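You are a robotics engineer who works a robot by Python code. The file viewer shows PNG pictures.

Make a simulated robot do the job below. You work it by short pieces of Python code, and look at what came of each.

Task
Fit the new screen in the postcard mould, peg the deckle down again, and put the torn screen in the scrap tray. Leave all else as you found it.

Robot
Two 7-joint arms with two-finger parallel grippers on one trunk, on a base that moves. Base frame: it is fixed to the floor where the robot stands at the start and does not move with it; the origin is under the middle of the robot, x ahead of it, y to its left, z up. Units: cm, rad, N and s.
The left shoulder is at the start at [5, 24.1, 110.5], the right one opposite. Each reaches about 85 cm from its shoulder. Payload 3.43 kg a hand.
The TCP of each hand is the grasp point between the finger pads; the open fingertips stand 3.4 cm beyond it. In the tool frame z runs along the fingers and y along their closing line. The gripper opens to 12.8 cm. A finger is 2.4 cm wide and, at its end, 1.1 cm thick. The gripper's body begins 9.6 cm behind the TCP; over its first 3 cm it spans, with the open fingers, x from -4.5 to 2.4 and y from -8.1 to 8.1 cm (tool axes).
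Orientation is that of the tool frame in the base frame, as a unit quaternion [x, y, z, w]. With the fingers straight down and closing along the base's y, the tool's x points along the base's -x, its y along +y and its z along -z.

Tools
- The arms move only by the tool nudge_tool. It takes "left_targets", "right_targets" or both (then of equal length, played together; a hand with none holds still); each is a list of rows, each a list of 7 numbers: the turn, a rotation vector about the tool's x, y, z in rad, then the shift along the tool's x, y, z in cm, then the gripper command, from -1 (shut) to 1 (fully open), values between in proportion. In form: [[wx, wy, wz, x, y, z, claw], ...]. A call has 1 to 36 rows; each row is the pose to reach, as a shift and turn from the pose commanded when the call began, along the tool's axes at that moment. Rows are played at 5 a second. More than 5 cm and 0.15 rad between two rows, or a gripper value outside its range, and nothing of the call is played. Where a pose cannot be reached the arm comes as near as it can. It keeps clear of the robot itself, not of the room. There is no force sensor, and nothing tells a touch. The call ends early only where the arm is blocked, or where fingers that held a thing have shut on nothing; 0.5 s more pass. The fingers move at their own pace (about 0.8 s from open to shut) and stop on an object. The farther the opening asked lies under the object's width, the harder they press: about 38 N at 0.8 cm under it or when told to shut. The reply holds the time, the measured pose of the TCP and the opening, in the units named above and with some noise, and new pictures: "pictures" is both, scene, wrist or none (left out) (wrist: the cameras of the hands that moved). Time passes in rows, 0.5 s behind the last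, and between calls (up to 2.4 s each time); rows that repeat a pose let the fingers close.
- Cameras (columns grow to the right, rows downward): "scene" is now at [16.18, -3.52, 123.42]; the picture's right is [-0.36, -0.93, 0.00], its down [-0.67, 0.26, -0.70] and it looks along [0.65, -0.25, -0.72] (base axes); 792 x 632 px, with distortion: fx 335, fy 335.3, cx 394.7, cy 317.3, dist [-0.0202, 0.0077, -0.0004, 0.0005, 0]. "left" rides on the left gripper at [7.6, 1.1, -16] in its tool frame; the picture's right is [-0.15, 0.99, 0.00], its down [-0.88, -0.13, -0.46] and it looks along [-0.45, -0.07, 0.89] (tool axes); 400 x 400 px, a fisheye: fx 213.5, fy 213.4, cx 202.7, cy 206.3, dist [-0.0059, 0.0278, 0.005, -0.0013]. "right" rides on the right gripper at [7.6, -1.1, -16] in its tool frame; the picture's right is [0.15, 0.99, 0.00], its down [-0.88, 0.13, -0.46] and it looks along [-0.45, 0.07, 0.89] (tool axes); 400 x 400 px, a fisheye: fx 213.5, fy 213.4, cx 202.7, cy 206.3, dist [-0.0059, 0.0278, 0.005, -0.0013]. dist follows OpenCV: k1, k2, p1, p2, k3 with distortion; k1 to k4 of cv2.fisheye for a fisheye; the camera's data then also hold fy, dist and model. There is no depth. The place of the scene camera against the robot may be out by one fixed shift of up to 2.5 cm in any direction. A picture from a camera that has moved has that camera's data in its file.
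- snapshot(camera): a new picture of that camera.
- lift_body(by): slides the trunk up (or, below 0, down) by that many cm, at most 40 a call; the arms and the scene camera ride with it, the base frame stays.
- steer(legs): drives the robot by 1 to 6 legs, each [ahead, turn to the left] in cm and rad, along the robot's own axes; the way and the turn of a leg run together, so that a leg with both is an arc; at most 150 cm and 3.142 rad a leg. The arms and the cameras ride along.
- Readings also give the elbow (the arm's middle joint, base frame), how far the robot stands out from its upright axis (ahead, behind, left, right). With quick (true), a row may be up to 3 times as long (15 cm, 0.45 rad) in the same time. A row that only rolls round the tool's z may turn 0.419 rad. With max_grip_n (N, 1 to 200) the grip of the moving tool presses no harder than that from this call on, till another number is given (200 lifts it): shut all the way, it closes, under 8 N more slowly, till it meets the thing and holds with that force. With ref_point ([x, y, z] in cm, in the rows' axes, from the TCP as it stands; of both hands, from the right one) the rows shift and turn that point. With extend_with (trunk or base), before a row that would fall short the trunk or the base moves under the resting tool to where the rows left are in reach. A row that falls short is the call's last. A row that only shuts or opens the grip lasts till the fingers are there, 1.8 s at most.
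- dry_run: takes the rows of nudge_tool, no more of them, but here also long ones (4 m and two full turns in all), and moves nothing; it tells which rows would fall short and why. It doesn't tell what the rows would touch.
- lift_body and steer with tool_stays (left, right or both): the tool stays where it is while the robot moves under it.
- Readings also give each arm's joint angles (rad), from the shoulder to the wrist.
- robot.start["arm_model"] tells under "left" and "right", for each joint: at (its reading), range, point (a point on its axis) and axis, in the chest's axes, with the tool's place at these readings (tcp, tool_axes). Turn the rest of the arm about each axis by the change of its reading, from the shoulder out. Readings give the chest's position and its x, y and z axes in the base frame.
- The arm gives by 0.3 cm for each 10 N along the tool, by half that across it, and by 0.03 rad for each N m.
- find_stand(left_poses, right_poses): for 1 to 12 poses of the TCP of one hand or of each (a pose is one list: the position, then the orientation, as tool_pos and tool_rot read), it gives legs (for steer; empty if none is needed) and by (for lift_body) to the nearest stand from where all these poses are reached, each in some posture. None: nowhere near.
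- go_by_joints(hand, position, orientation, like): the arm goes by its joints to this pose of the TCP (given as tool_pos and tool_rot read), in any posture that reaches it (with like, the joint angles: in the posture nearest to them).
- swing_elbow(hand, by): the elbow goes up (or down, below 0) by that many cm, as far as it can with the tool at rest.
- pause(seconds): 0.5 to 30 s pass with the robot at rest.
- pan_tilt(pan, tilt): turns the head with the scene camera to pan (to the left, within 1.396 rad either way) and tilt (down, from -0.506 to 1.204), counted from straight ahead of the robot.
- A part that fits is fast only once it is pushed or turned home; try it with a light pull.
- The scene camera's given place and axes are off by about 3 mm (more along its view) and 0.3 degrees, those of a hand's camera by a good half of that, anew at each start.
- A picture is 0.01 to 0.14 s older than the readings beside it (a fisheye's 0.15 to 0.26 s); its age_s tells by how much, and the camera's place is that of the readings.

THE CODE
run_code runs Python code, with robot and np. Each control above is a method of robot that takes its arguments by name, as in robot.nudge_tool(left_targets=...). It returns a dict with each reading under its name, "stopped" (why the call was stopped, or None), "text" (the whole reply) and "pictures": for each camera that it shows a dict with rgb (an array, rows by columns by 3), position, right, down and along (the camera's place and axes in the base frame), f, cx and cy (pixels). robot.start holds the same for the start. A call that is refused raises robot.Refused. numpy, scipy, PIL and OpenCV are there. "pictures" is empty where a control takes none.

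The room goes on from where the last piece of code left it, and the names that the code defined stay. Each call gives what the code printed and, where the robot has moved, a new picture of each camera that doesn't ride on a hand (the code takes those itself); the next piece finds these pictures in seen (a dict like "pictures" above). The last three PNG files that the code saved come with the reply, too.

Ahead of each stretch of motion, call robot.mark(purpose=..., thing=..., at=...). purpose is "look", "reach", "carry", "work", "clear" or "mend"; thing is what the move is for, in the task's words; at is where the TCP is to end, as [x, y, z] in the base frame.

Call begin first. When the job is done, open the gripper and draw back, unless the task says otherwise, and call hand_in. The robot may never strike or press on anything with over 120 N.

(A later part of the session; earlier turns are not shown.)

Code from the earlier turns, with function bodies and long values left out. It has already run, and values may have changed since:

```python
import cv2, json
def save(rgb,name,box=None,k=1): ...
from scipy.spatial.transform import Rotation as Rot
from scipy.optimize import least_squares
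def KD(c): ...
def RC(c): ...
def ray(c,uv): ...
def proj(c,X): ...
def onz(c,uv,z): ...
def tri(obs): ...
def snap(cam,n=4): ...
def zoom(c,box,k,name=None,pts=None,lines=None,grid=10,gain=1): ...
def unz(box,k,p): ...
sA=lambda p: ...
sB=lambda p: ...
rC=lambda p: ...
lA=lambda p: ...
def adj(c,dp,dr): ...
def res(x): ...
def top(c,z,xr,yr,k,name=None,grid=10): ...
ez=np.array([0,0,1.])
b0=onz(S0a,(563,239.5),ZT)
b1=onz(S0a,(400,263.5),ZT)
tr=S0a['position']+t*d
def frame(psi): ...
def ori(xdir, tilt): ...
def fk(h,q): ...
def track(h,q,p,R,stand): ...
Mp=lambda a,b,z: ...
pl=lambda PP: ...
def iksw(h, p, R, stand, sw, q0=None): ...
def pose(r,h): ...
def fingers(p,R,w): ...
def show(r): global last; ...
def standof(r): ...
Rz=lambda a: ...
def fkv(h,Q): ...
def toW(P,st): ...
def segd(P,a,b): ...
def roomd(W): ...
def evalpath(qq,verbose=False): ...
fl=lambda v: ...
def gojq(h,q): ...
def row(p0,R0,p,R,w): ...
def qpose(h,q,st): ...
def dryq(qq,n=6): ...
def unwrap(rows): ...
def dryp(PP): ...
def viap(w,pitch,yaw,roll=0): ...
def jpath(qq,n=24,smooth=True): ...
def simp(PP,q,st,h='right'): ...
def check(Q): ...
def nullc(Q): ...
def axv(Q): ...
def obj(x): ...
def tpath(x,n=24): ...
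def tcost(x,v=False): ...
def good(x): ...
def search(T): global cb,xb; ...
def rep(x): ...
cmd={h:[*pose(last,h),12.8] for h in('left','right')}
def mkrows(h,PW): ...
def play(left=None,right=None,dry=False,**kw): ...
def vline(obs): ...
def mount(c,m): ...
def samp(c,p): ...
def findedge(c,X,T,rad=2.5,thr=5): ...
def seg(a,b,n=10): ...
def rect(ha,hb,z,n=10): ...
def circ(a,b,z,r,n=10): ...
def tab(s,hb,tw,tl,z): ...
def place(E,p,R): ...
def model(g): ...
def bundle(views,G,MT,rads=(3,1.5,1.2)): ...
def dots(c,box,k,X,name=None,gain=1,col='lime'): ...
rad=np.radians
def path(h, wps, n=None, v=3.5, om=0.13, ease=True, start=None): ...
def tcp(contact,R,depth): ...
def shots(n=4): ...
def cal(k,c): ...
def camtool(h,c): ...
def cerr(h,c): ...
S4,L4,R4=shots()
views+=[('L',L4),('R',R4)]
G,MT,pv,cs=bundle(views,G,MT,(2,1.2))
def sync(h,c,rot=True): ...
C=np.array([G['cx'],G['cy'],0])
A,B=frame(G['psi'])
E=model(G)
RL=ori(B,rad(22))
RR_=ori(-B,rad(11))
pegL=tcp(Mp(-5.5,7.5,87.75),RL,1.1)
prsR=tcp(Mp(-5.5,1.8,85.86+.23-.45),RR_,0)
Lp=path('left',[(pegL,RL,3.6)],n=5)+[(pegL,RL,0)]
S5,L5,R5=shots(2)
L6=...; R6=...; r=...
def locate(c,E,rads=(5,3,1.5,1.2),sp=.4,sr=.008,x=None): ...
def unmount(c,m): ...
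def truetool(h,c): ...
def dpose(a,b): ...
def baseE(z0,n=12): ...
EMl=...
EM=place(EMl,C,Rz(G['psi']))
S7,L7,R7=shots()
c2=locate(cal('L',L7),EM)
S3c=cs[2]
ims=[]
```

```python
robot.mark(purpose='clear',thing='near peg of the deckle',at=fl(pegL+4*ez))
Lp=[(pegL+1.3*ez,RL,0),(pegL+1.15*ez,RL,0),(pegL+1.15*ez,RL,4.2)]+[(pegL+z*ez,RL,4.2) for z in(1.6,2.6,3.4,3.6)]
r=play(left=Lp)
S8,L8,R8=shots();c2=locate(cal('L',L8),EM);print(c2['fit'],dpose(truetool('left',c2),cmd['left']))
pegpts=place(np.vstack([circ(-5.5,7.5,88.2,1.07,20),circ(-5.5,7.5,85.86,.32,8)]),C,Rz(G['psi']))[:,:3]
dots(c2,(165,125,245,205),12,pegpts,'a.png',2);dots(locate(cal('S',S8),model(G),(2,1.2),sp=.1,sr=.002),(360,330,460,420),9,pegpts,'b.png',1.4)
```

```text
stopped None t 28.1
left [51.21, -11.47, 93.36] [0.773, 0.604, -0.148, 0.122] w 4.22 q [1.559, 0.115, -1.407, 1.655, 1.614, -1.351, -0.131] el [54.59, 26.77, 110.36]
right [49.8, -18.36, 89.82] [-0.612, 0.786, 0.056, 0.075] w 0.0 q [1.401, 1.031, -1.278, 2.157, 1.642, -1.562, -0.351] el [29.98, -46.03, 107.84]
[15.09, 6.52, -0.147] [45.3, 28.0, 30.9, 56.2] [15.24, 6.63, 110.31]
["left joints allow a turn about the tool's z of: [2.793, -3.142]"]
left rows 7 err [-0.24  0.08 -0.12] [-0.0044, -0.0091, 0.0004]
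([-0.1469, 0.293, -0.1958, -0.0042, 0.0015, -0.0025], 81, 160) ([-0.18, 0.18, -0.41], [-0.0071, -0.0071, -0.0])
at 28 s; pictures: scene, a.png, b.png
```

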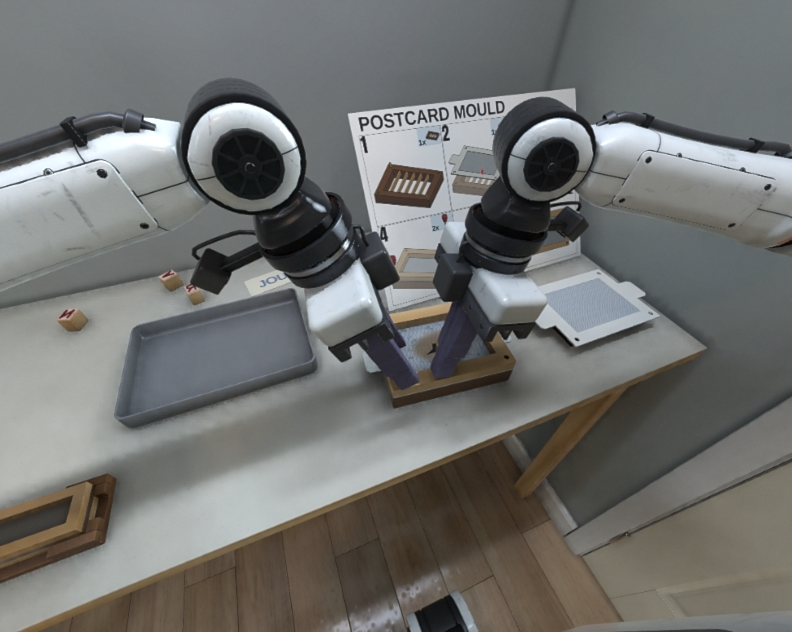

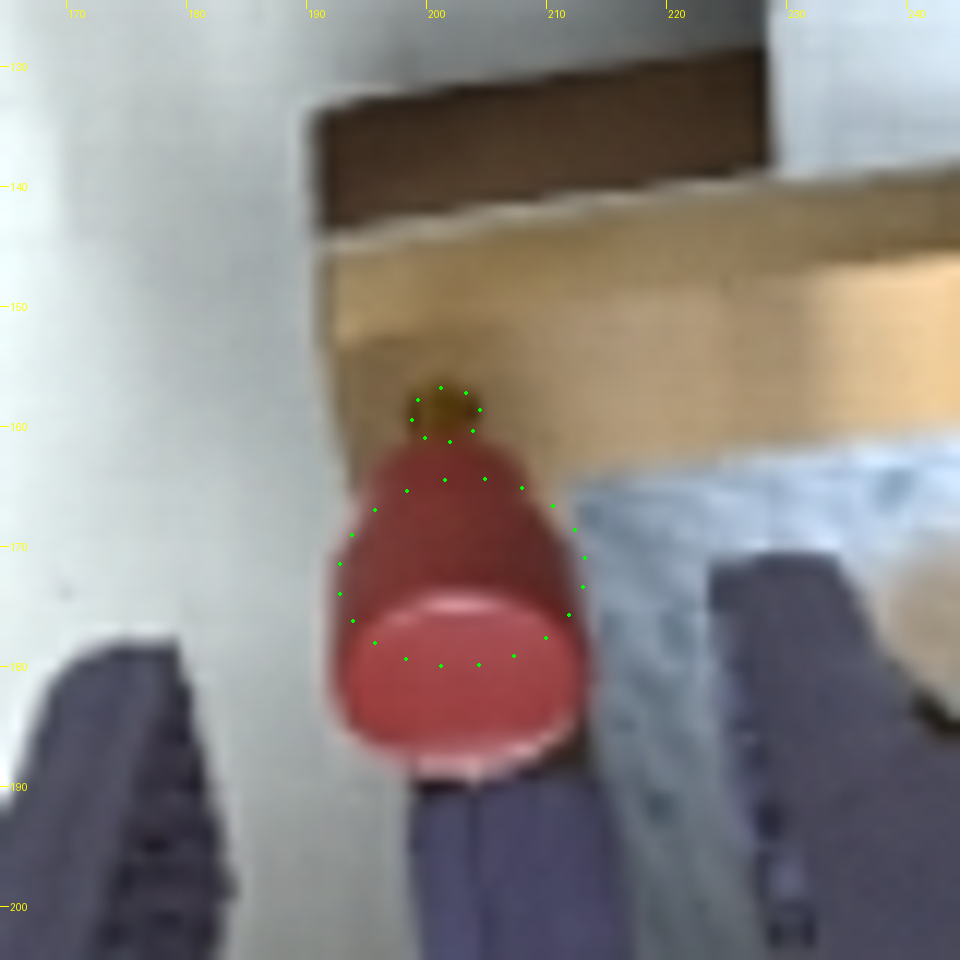

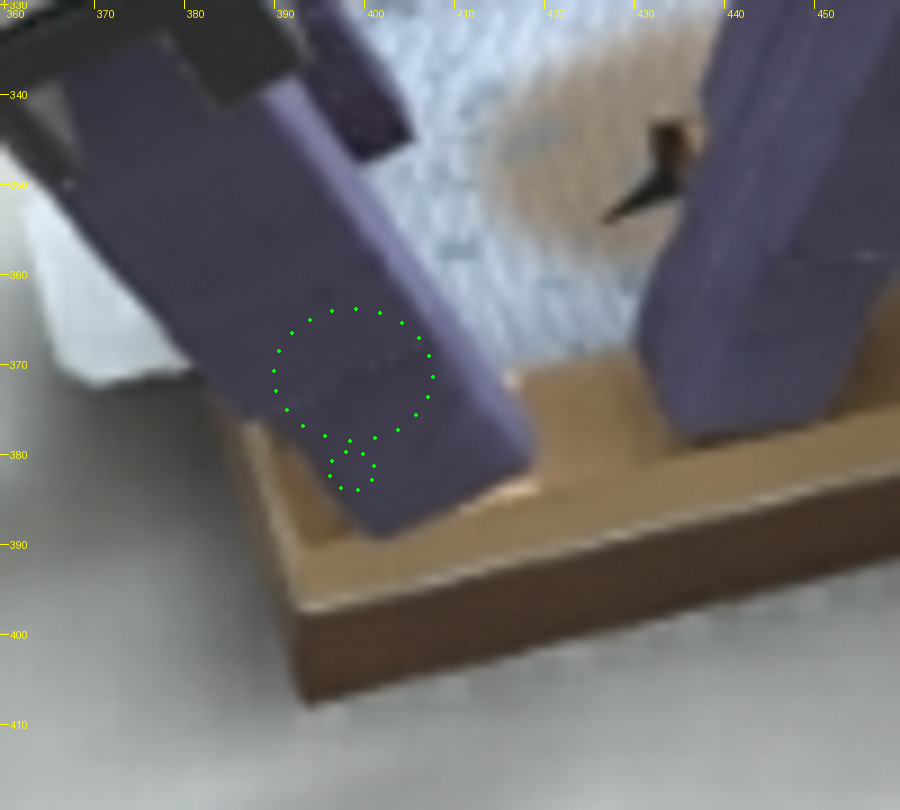

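```python
for z in(89.2,89.4,89.6):print(z,proj(c2,Mp(-5.5,7.5,z)))
print(unz((165,125),12,(462,686)))
def rectif(c,o,u,v,ur,vr,k):
    us=np.arange(*ur,1/k);vs=np.arange(vr[1],vr[0],-1/k);P=o+us[None,:,None]*u+vs[:,None,None]*v
    p=proj(c,P.reshape(-1,3)).reshape(len(vs),len(us),2).astype(np.float32)
    return np.clip(cv2.remap(np.asarray(c['rgb'],np.float32),p[...,0],p[...,1],cv2.INTER_CUBIC),0,255)
cu=-(b1-b0)/np.linalg.norm(b1-b0);cv=(tr-b0)/np.linalg.norm(tr-b0)
ims=[rectif(c,b0,cu,cv,(-44,-26),(0,15),40) for c in(cs[9],cs[7],cs[-1],cs[2])]
save(np.vstack([np.hstack(ims[:2]),np.hstack(ims[2:])]),'a.png')
save(rectif(cs[9],b0,cu,cv,(-44,-12),(13,27),45),'b.png')
```

```text
89.2 [203.69 178.85]
89.4 [203.83 180.18]
89.6 [203.97 181.54]
[203.   181.67]
at 28 s; pictures: a.png, b.png
```

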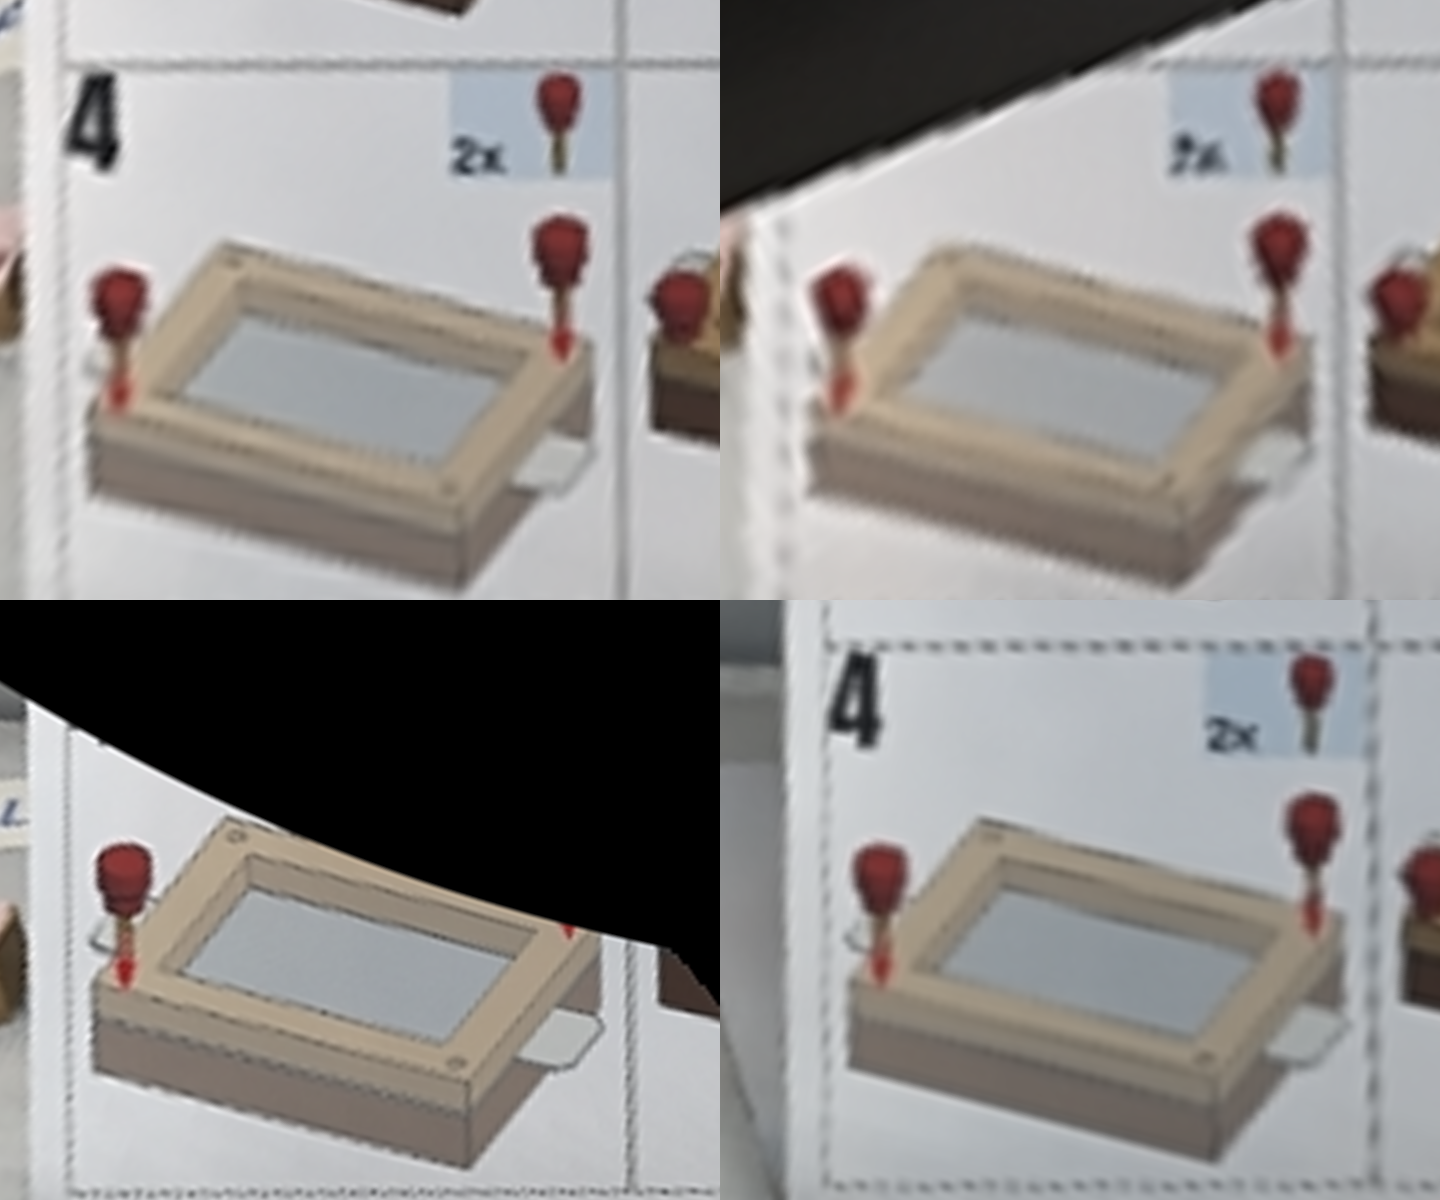

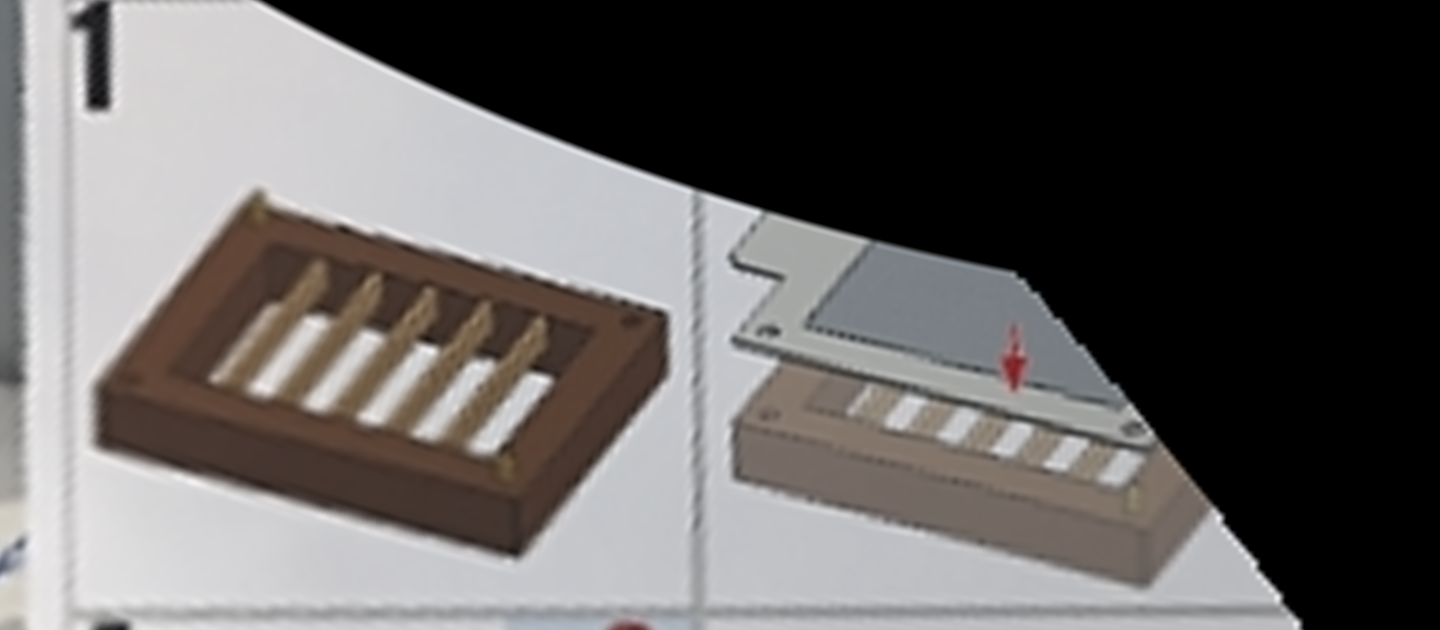

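```python
cmd['left'][0]=cmd['left'][0]+[-.07,.2,-.2];cmd['left'][1]=Rot.from_rotvec([-.005,-.007,0])*cmd['left'][1]
FL={'left':3.5,'right':3.8}
def tcph(h,contact,R,depth): return np.array(contact)-(FL[h]-depth)*R.apply(ez)
barL=tcph('left',Mp(5.5,0.2,85.0),RL,0)
RR8=ori(-B,rad(8))
pegR=tcph('right',Mp(5.5,-7.5,87.7),RR8,1.15)
pl_=cmd['left'][0];pr_=cmd['right'][0]
Lp=path('left',[(pl_+1.6*ez,RL,4.2),(barL+6*ez,RL,4.0),(barL+2.0*ez,RL,4.0)],n=11)
Rp=path('right',[(pr_+3.5*ez-1.5*B,RR_,1.0),(pegR+4.6*ez,RR8,4.2),(pegR+2.4*ez,RR8,4.2)],n=11)
play(left=Lp+[(barL,RL,4)],right=Rp+[(pegR,RR8,4)],dry=True)
robot.mark(purpose='reach',thing='far peg and deckle',at=fl(pegR))
r=play(left=Lp,right=Rp)
S9,L9,R9=shots()
cL=locate(cal('L',L9),EM);cR=locate(cal('R',R9),EM)
print(cL['fit'],dpose(truetool('left',cL),cmd['left']));print(cR['fit'],dpose(truetool('right',cR),cmd['right']))
dots(cL,(80,60,320,270),5,E[:,:3],'a.png',1.5);dots(cR,(100,60,340,270),5,E[:,:3],'b.png',1.2)
```

```text
DRY 12 every row is in reach
stopped None t 31.1
left [60.55, -20.92, 90.36] [0.774, 0.604, -0.15, 0.116] w 3.89 q [1.536, -0.272, -1.421, 0.834, 1.648, -1.346, -0.586] el [51.36, 15.42, 109.65]
right [58.1, -29.76, 92.76] [-0.613, 0.787, 0.046, 0.056] w 4.19 q [1.497, 1.014, -1.292, 1.674, 1.663, -1.693, -0.799] el [30.73, -45.79, 109.74]
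[15.09, 6.52, -0.147] [56.0, 28.0, 30.3, 56.1] [15.36, 6.58, 110.4]
["left joints allow a turn about the tool's z of: [2.269, -3.491]", "right joints allow a turn about the tool's z of: [3.665, -2.094]"]
left rows 11 err [ 0.07 -0.08  0.11] [0.0027, 0.001, -0.0031]
right rows 11 err [-0.13  0.18  0.04] [0.0061, 0.0023, -0.0043]
([-0.0631, 0.2048, -0.3868, -0.0032, 0.0024, 0.0002], 118, 160) ([0.11, 0.06, -0.23], [-0.0005, 0.0036, -0.0038])
([-0.0512, -0.0535, -0.0652, 0.0011, 0.0027, 0.0009], 80, 160) ([-0.06, 0.08, -0.04], [0.0072, 0.0039, -0.0027])
at 31 s; pictures: scene, a.png, b.png
```

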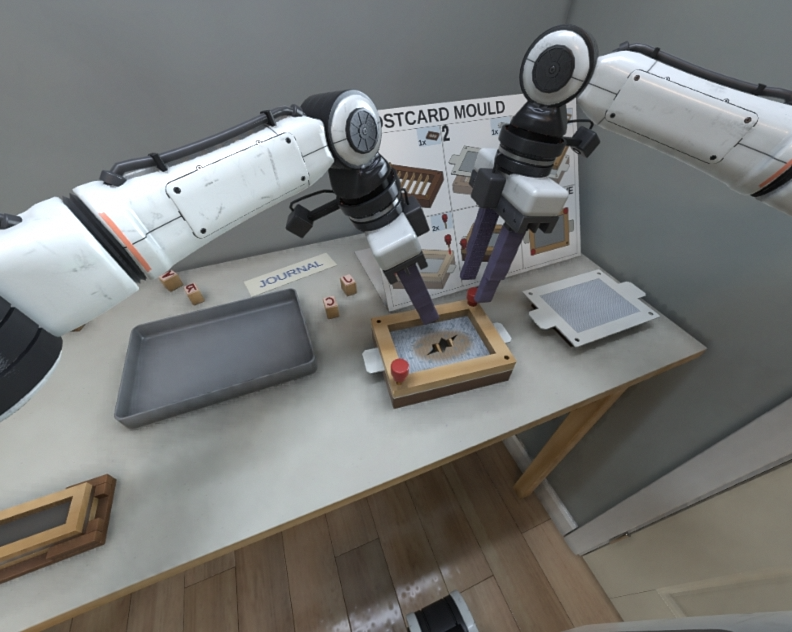

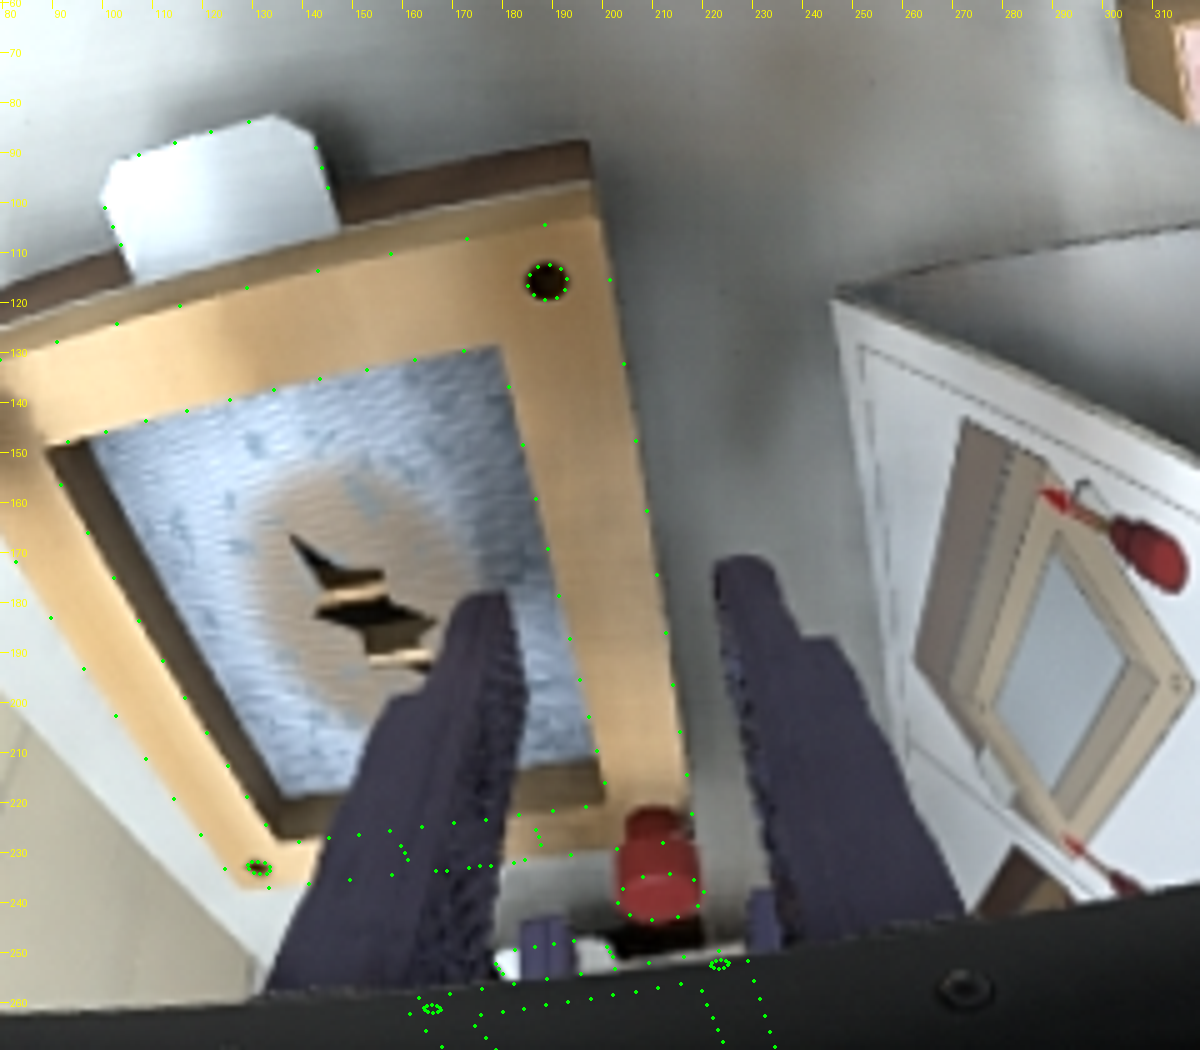

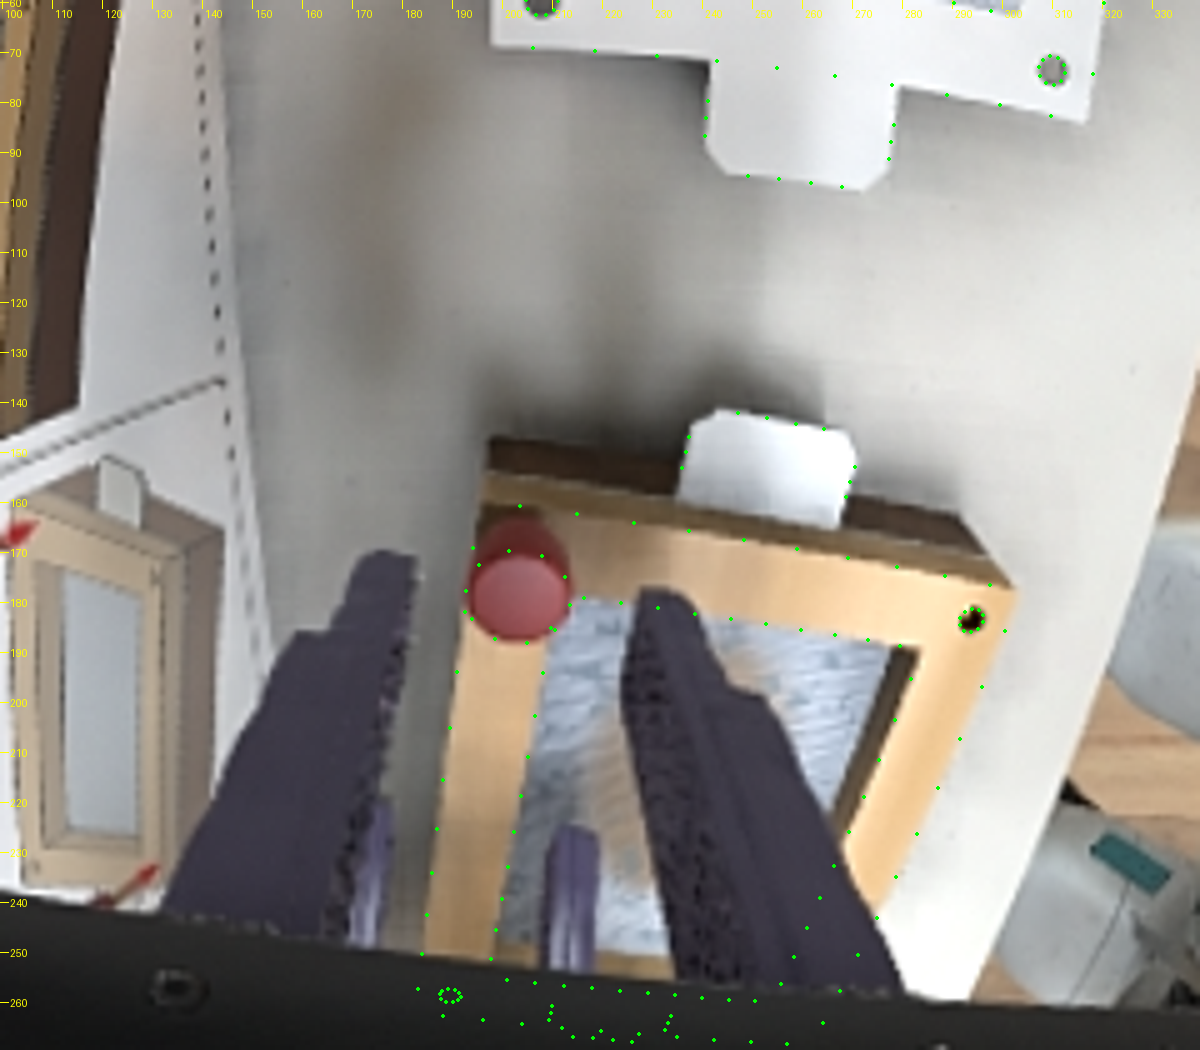

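```python
cS=locate(cal('S',S9),model(G),(2,1.2),sp=.1,sr=.002)
dots(cS,(365,335,435,415),12,np.vstack([pegpts,pegpts[:20]+[0,0,1.4]]),'a.png',1.4)
def bundle2(views,G,MT,init,rads=(1.5,1.2)):
    keys=list(G);nv=len(views);x=np.r_[[G[k] for k in keys],np.concatenate([MT[k] for k in 'SLR']),np.ravel(init)];ng=len(keys)
    def un(x):
        mt=dict(zip('SLR',x[ng:ng+18].reshape(3,6)));pv=x[ng+18:].reshape(nv,6)
        return dict(zip(keys,x[:ng])),mt,pv,[mount(c,mt[k]+pv[i]) for i,(k,c) in enumerate(views)]
    for rd in rads:
        g,mt,pv,cs=un(x);E=model(g);ms=[findedge(c,E[:,:3],E[:,3:],rd) for c in cs]
        def f(x):
            g,mt,pv,cs=un(x);E=model(g);r=[]
            for c,(q,n,ok) in zip(cs,ms):
                e=((proj(c,E[ok,:3])-q[ok])*n[ok]).sum(1)/.3;r.append(.8*np.sign(e)*np.sqrt(np.log1p(e*e)))
            r+=[mt['S']/np.repeat([1.5,.005],3),mt['L']/np.repeat([.15,.003],3),mt['R']/np.repeat([.15,.003],3),(pv/np.repeat([.1,.002],3)).ravel()]
            return np.concatenate(r)
        x=least_squares(f,x,x_scale='jac',max_nfev=20).x
    return un(x)
views2=views+[('L',L5),('L',L9),('R',R5),('R',R9),('S',S9)]
init=[]
for k,c in views2:
    f_=np.array(locate(cal(k,c),np.vstack([EM,E[140:]]),(3,1.5,1.2),sp=.2,sr=.004)['fit'][0]);init.append(np.r_[RC(c)@f_[:3],RC(c)@f_[3:]])
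G2,MT2,pv,cs2=bundle2(views2,G,MT,init)
print({k:round(float(v),3) for k,v in G2.items()});print({k:np.round(v,4).tolist() for k,v in MT2.items()});print(np.round(pv*[1,1,1,1e3,1e3,1e3],2))
zoom(cS,(400,255,510,335),12,'b.png',lines=fingers(*truetool('left',cL),3.9)+fingers(*truetool('right',cR),4.2),gain=1.4)
```

```text
{'cx': 54.725, 'cy': -21.008, 'psi': -0.244, 'zd': 86.052, 'ha': 6.51, 'hb': 8.498, 'ia': 4.493, 'ib': 6.482, 'pa': 5.501, 'pb': 7.486, 'rh': 0.324, 'nx': 50.15, 'ny': -47.83, 'npsi': -0.139, 'zn': 84.238, 'tw': 2.02, 'tl': 10.903, 'zs': 84.438, 'zp': 88.381, 'rp': 1.061, 'rs': 0.328}
{'S': [1.0798, 0.4608, 1.4578, -0.0024, -0.0015, 0.0002], 'L': [-0.1082, -0.1193, -0.2867, -0.004, -0.0001, 0.0028], 'R': [-0.0526, -0.0818, 0.0529, -0.0002, -0.0007, 0.0027]}
[[-0.01 -0.02  0.   -0.31 -0.04 -0.1 ]
 [ 0.14  0.14 -0.1  -0.75  1.01  0.22]
 [-0.06 -0.06  0.06  0.44 -0.52  0.03]
 [ 0.02 -0.06 -0.04  1.1  -0.88  1.12]
 [ 0.06  0.03 -0.06  0.3  -0.35 -0.69]
 [-0.    0.09 -0.04 -0.9  -0.54 -0.22]
 [ 0.02  0.02  0.07  0.39  0.06  1.18]
 [-0.05 -0.09  0.04  0.81 -0.16  0.47]
 [ 0.01 -0.06 -0.05  0.87 -0.76  0.93]
 [ 0.    0.07  0.11 -1.66  0.8  -0.66]
 [ 0.05  0.12 -0.08 -1.99  0.71  0.07]
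 [-0.05  0.09 -0.09  0.43 -0.61 -0.06]
 [-0.07 -0.12  0.05  0.69  0.33  0.55]
 [-0.1  -0.12  0.04 -0.95  0.69  0.4 ]
 [-0.05 -0.05 -0.07  0.41 -1.02 -0.06]
 [ 0.09 -0.02  0.   -1.32  1.36 -0.58]
 [-0.06 -0.06  0.04  0.23 -0.68 -0.13]]
at 31 s; pictures: a.png, b.png
```

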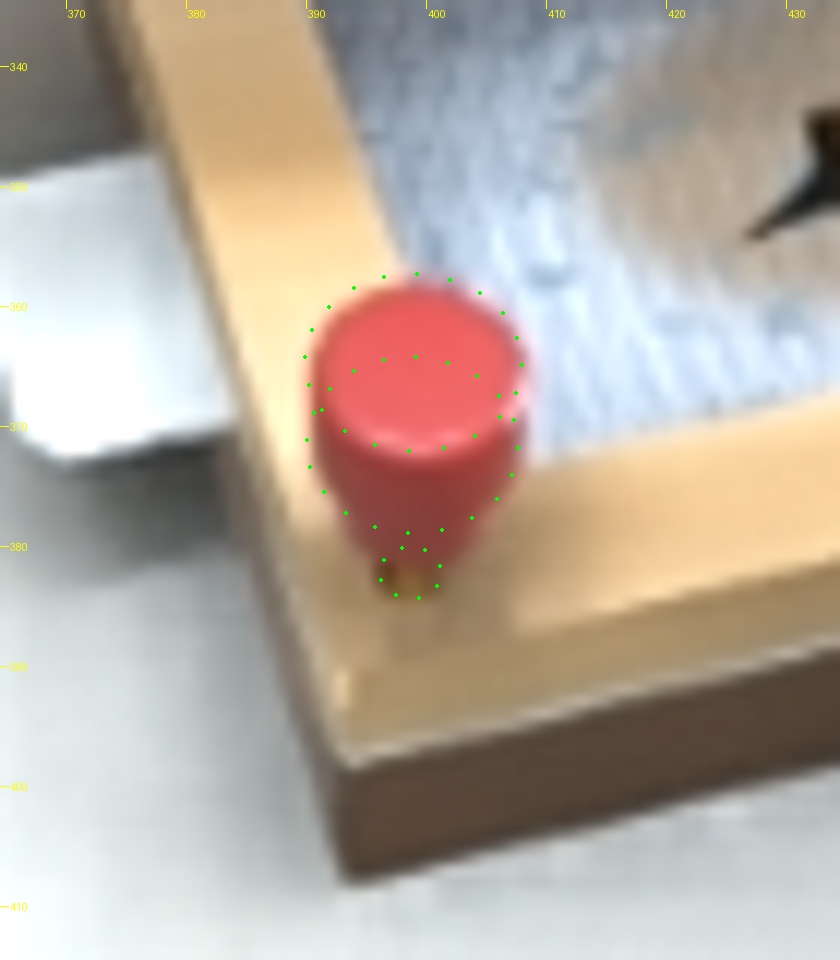

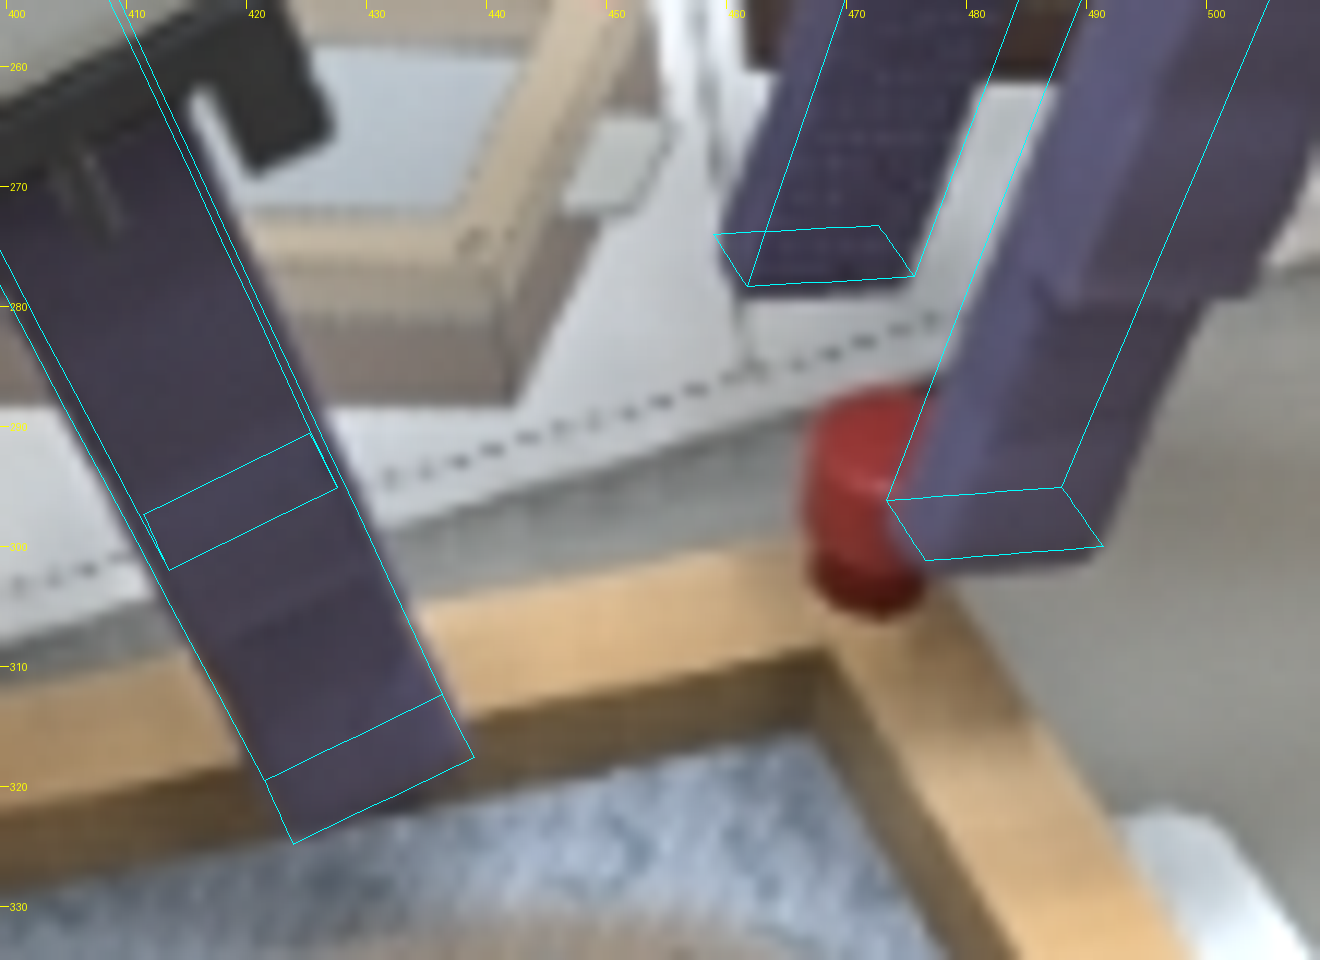

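```python
G,MT=G2,MT2;C=np.array([G['cx'],G['cy'],0]);A,B=frame(G['psi']);E=model(G);RM=Rz(G['psi']);ZD=G['zd'];ZS=G['zs'];ZT=ZD-4.38
EMl=np.vstack([rect(6.51,8.5,ZD,16),rect(4.493,6.485,ZD,14),circ(5.5,7.49,ZD,.32),circ(-5.5,-7.49,ZD,.32),tab(1,8.5,2.02,10.9,ZS),tab(-1,8.5,2.02,10.9,ZS)])
EM=place(EMl,C,RM);EA=np.vstack([EM,E[140:]])
p,R=truetool('right',locate(cal('R',R5),EM));print('right finger len',(p[2]-ZD-1.2*np.sin(rad(11)))/np.cos(rad(11)))
FL['right']=3.6
cL=locate(cal('L',L9),EM);cR=locate(cal('R',R9),EA)
print(dpose(truetool('left',cL),cmd['left']),dpose(truetool('right',cR),cmd['right']))
def vsync(h,c,lag=0,k=1):
    p,R=truetool(h,c);cmd[h][0]=p+lag;cmd[h][1]=R
vsync('left',cL,-.08*ez);vsync('right',cR,-.08*ez)
RL=ori(B,rad(22));RR8=ori(-B,rad(8))
barL=tcph('left',Mp(5.5,0.2,ZS+.72),RL,0)
pegR=tcph('right',Mp(5.5,-7.5,87.85),RR8,1.15)
robot.mark(purpose='reach',thing='far peg and deckle',at=fl(pegR))
r=play(left=path('left',[(barL,RL,3.3)],n=5)+[(barL,RL,0)],right=path('right',[(pegR,RR8,3.4)],n=5)+[(pegR,RR8,0)])
S10,L10,R10=shots()
def vrep(L_,R_,EL=None):
    global cL,cR
    cL=locate(cal('L',L_),EM if EL is None else EL);cR=locate(cal('R',R_),EA if EL is None else EL)
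    print('L',cL['fit'],dpose(truetool('left',cL),cmd['left']));print('R',cR['fit'],dpose(truetool('right',cR),cmd['right']))
vrep(L10,R10)
if not r['stopped'] and 1.6<r['left_width']<2.3 and 1.6<r['right_width']<2.4:
    robot.mark(purpose='work',thing='far peg of the deckle',at=fl(pegR+1.7*ez))
    r=play(left=[(barL-.25*ez,RL,0),(barL-.5*ez,RL,0)],right=[(pegR+z*ez,RR8,0) for z in(.03,.15,.45,.85,1.25,1.55,1.7)])
    S11,L11,R11=shots();vrep(L11,R11)
    dots(cL,(150,170,270,270),9,E[:,:3],'a.png',1.5);dots(cR,(160,130,280,230),9,E[:,:3],'b.png',1.2)
    cS=locate(cal('S',S11),EA,(2,1.2),sp=.1,sr=.002);dots(cS,(350,255,670,420),5,E[:,:3],'c.png')
```

```text
right finger len 3.6673877109739186
([0.13, -0.05, -0.05], [0.0014, 0.0033, -0.004]) ([-0.06, 0.11, 0.0], [0.0106, 0.0036, -0.0028])
stopped None t 33.0
left [60.32, -21.06, 88.72] [0.772, 0.607, -0.15, 0.118] w 1.94 q [1.504, -0.264, -1.435, 0.859, 1.625, -1.321, -0.569] el [51.0, 15.55, 108.99]
right [58.1, -30.07, 90.61] [-0.614, 0.787, 0.037, 0.056] w 2.0 q [1.454, 1.028, -1.304, 1.702, 1.623, -1.644, -0.799] el [30.57, -45.66, 108.85]
[15.09, 6.52, -0.147] [55.8, 28.0, 30.3, 56.4] [15.37, 6.58, 110.4]
["left joints allow a turn about the tool's z of: [2.443, -3.491]", "right joints allow a turn about the tool's z of: [3.665, -2.094]"]
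left rows 6 err [-0.11 -0.19  0.32] [0.0001, -0.0001, 0.0054]
right rows 6 err [-0.07 -0.13  0.33] [-0.0081, -0.0088, -0.0029]
L ([0.049, 0.1305, -0.0883, -0.0002, 0.0009, -0.0011], 107, 160) ([0.09, 0.02, 0.25], [0.0027, 0.0027, 0.0051])
R ([-0.0279, -0.0814, -0.0756, 0.0012, -0.0027, -0.0033], 113, 300) ([-0.04, -0.04, 0.24], [-0.0075, -0.0115, -0.0043])
stopped None t 34.9
left [60.3, -21.08, 88.71] [0.772, 0.606, -0.15, 0.118] w 1.94 q [1.501, -0.264, -1.433, 0.855, 1.625, -1.319, -0.574] el [51.0, 15.55, 108.99]
right [58.09, -30.1, 92.74] [-0.614, 0.787, 0.036, 0.056] w 2.0 q [1.489, 1.019, -1.283, 1.691, 1.642, -1.691, -0.792] el [30.64, -45.92, 109.73]
[15.09, 6.51, -0.147] [55.8, 28.0, 30.3, 56.2] [15.31, 6.6, 110.41]
["left joints allow a turn about the tool's z of: [2.443, -3.491]", "right joints allow a turn about the tool's z of: [3.665, -2.094]"]
left rows 7 err [-0.13 -0.21  0.81] [-0.0002, -0.0003, 0.0038]
right rows 7 err [-0.08 -0.16  0.76] [-0.0097, -0.01, -0.0031]
L ([0.0755, 0.0499, 0.0113, -0.0009, 0.0006, 0.0012], 105, 160) ([0.09, 0.03, 0.76], [-0.0006, 0.0001, 0.0037])
R ([-0.1356, -0.0456, -0.0635, -0.0023, -0.0084, -0.004], 118, 300) ([-0.12, -0.02, 0.66], [-0.0112, -0.0159, -0.0057])
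at 35 s; pictures: scene, a.png, b.png, c.png
```

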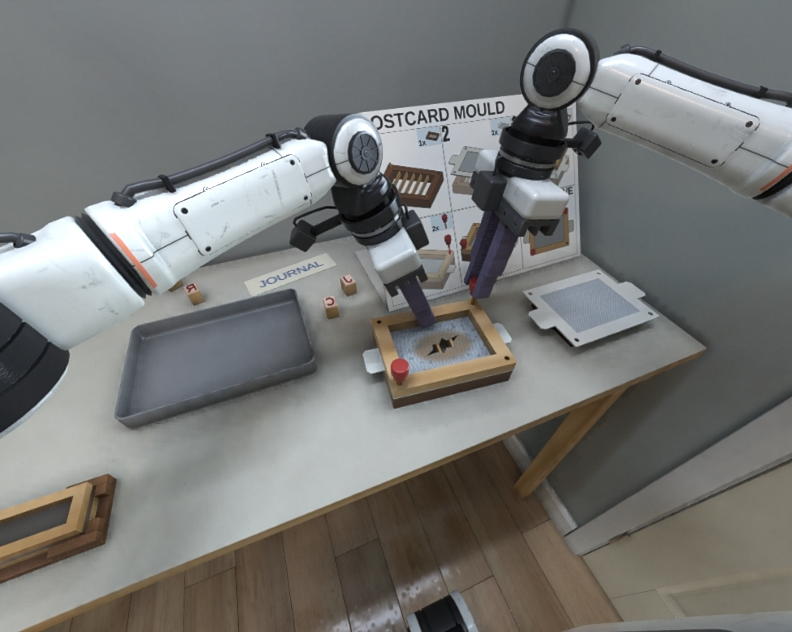

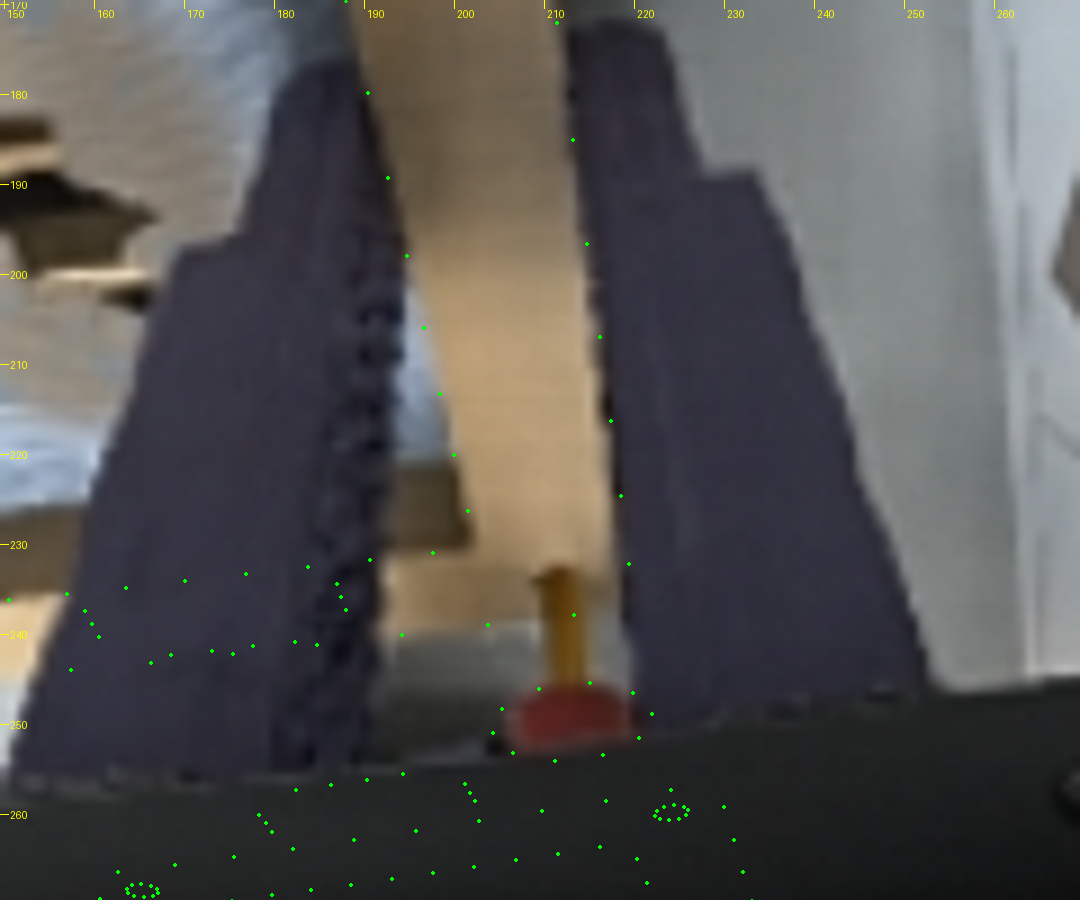

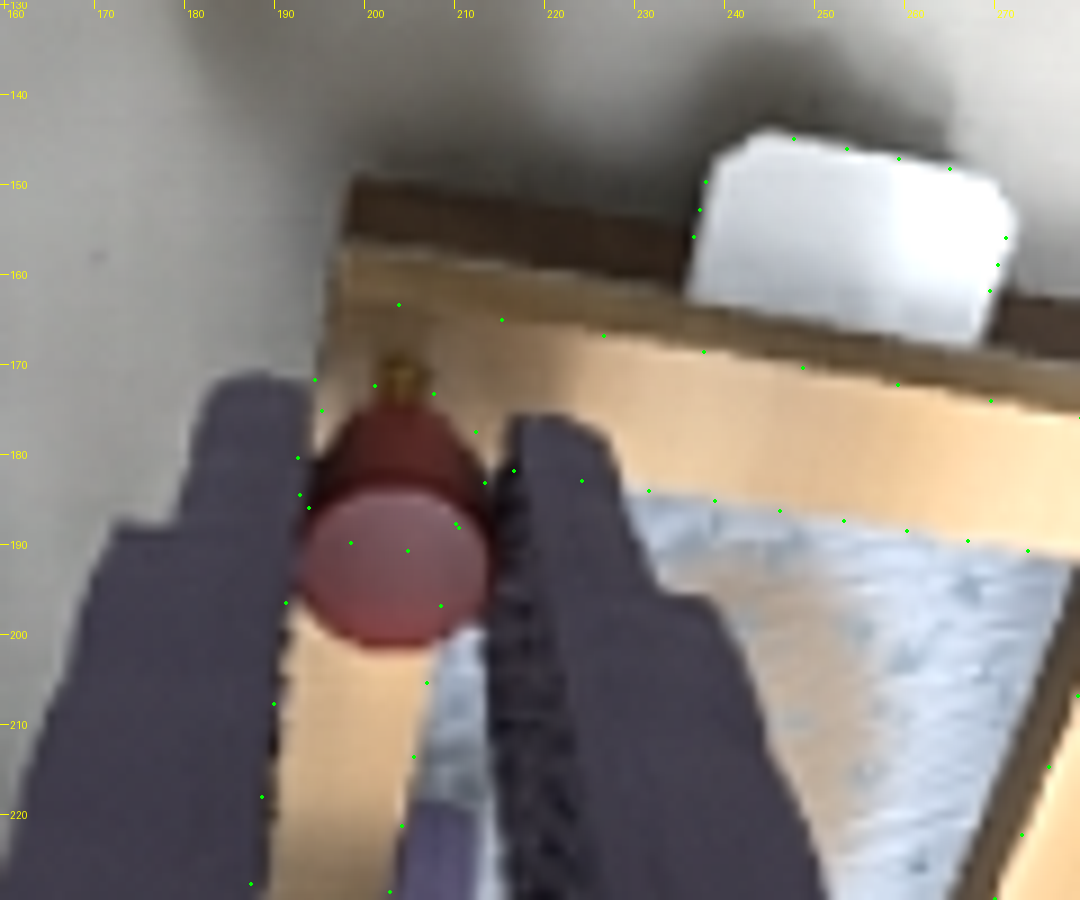

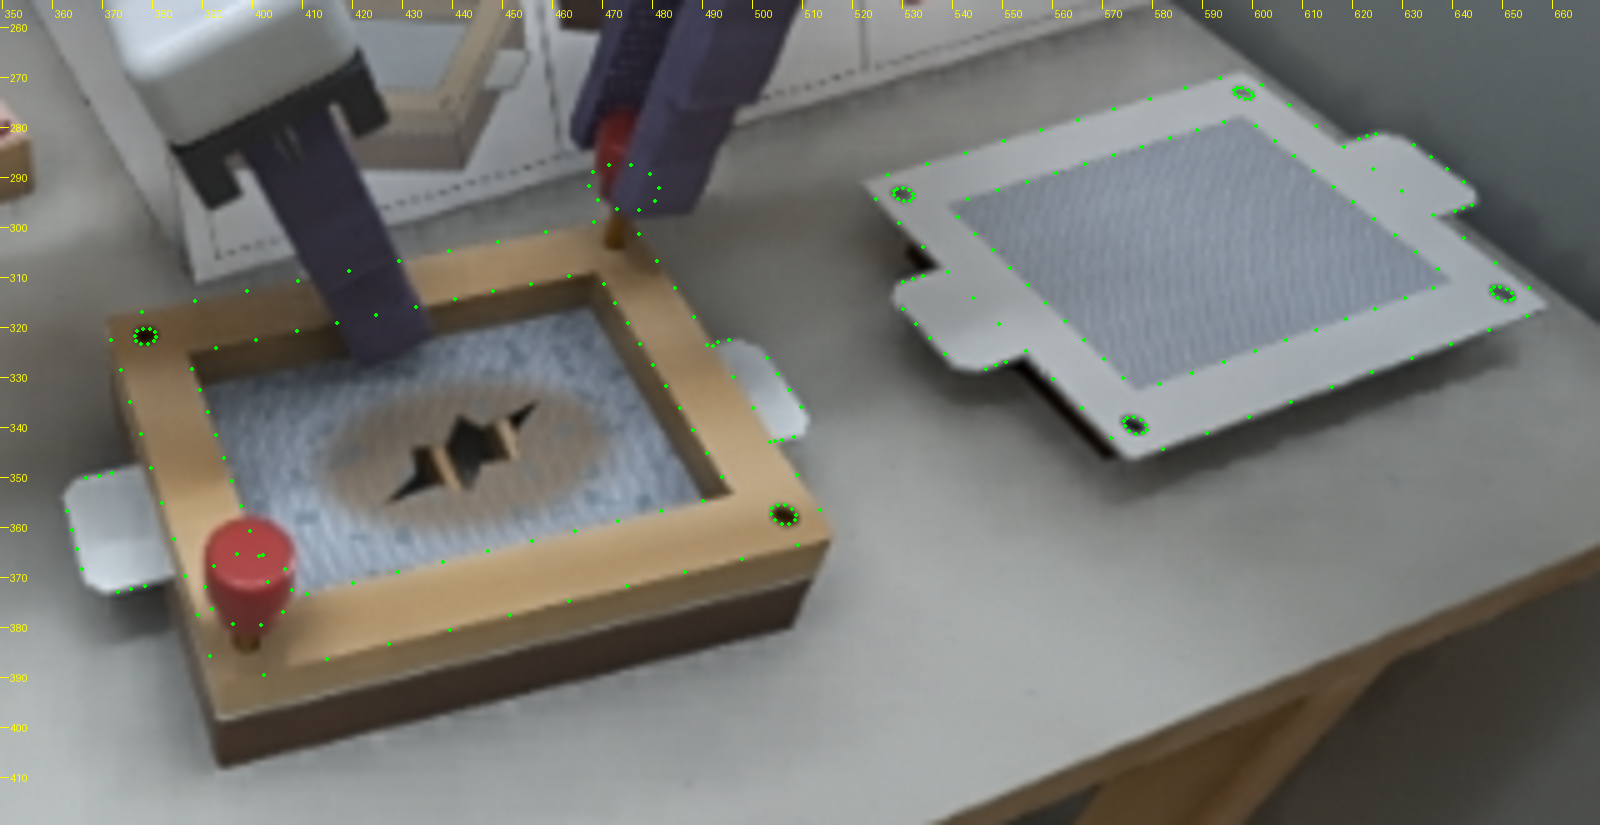

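```python
TL_seat=truetool('left',locate(cal('L',L10),EM));L_seat=L10
R0_=ori(-B,0)
tabR=tcph('right',Mp(0,-10.0,ZS-.1),R0_,.7)
p=cmd['right'][0]
robot.mark(purpose='clear',thing='far peg of the deckle',at=fl(tabR-1.2*B+2.5*ez))
Rp=[(p-.25*ez,RR8,0),(p-.45*ez,RR8,0),(p-.45*ez,RR8,4.5)]
Rp+=path('right',[(p-3.8*B-.3*ez,RR8,5.5),(tabR-1.2*B+2.5*ez,R0_,6)],start=Rp[-1],n=7)
r=play(right=Rp)
S12,L12,R12=shots();vrep(L12,R12)
pegpts=place(np.vstack([circ(5.5,-7.5,88.4+z,1.07,20) for z in(0,1.3)]),C,RM)[:,:3]
dots(cR,(110,140,290,270),7,pegpts,'a.png',1.2)
cS=locate(cal('S',S12),EA,(2,1.2),sp=.1,sr=.002);dots(cS,(440,260,520,330),10,pegpts,'b.png',1.3)
```

```text
stopped None t 38.4
left [60.3, -21.08, 88.71] [0.772, 0.606, -0.151, 0.118] w 1.94 q [1.501, -0.264, -1.433, 0.857, 1.623, -1.319, -0.574] el [51.0, 15.55, 108.99]
right [52.1, -31.83, 90.06] [-0.615, 0.789, -0.005, 0.0] w 5.89 q [1.436, 1.157, -1.302, 1.934, 1.562, -1.724, -0.703] el [26.78, -47.38, 109.07]
[15.09, 6.52, -0.147] [55.8, 28.0, 30.4, 58.3] [15.31, 6.62, 110.4]
["right joints allow a turn about the tool's z of: [3.665, -2.269]"]
right rows 10 err [0.08 0.05 0.32] [-0.0079, -0.0062, -0.0031]
L ([0.0757, 0.0473, -0.0035, -0.0011, 0.0008, 0.0008], 105, 160) ([0.09, 0.03, 0.75], [-0.0016, -0.0001, 0.0033])
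R ([0.028, -0.0523, -0.0219, 0.0039, 0.0033, -0.0043], 87, 300) ([-0.03, -0.03, 0.26], [-0.0053, -0.0032, -0.0058])
at 38 s; pictures: scene, a.png, b.png
```

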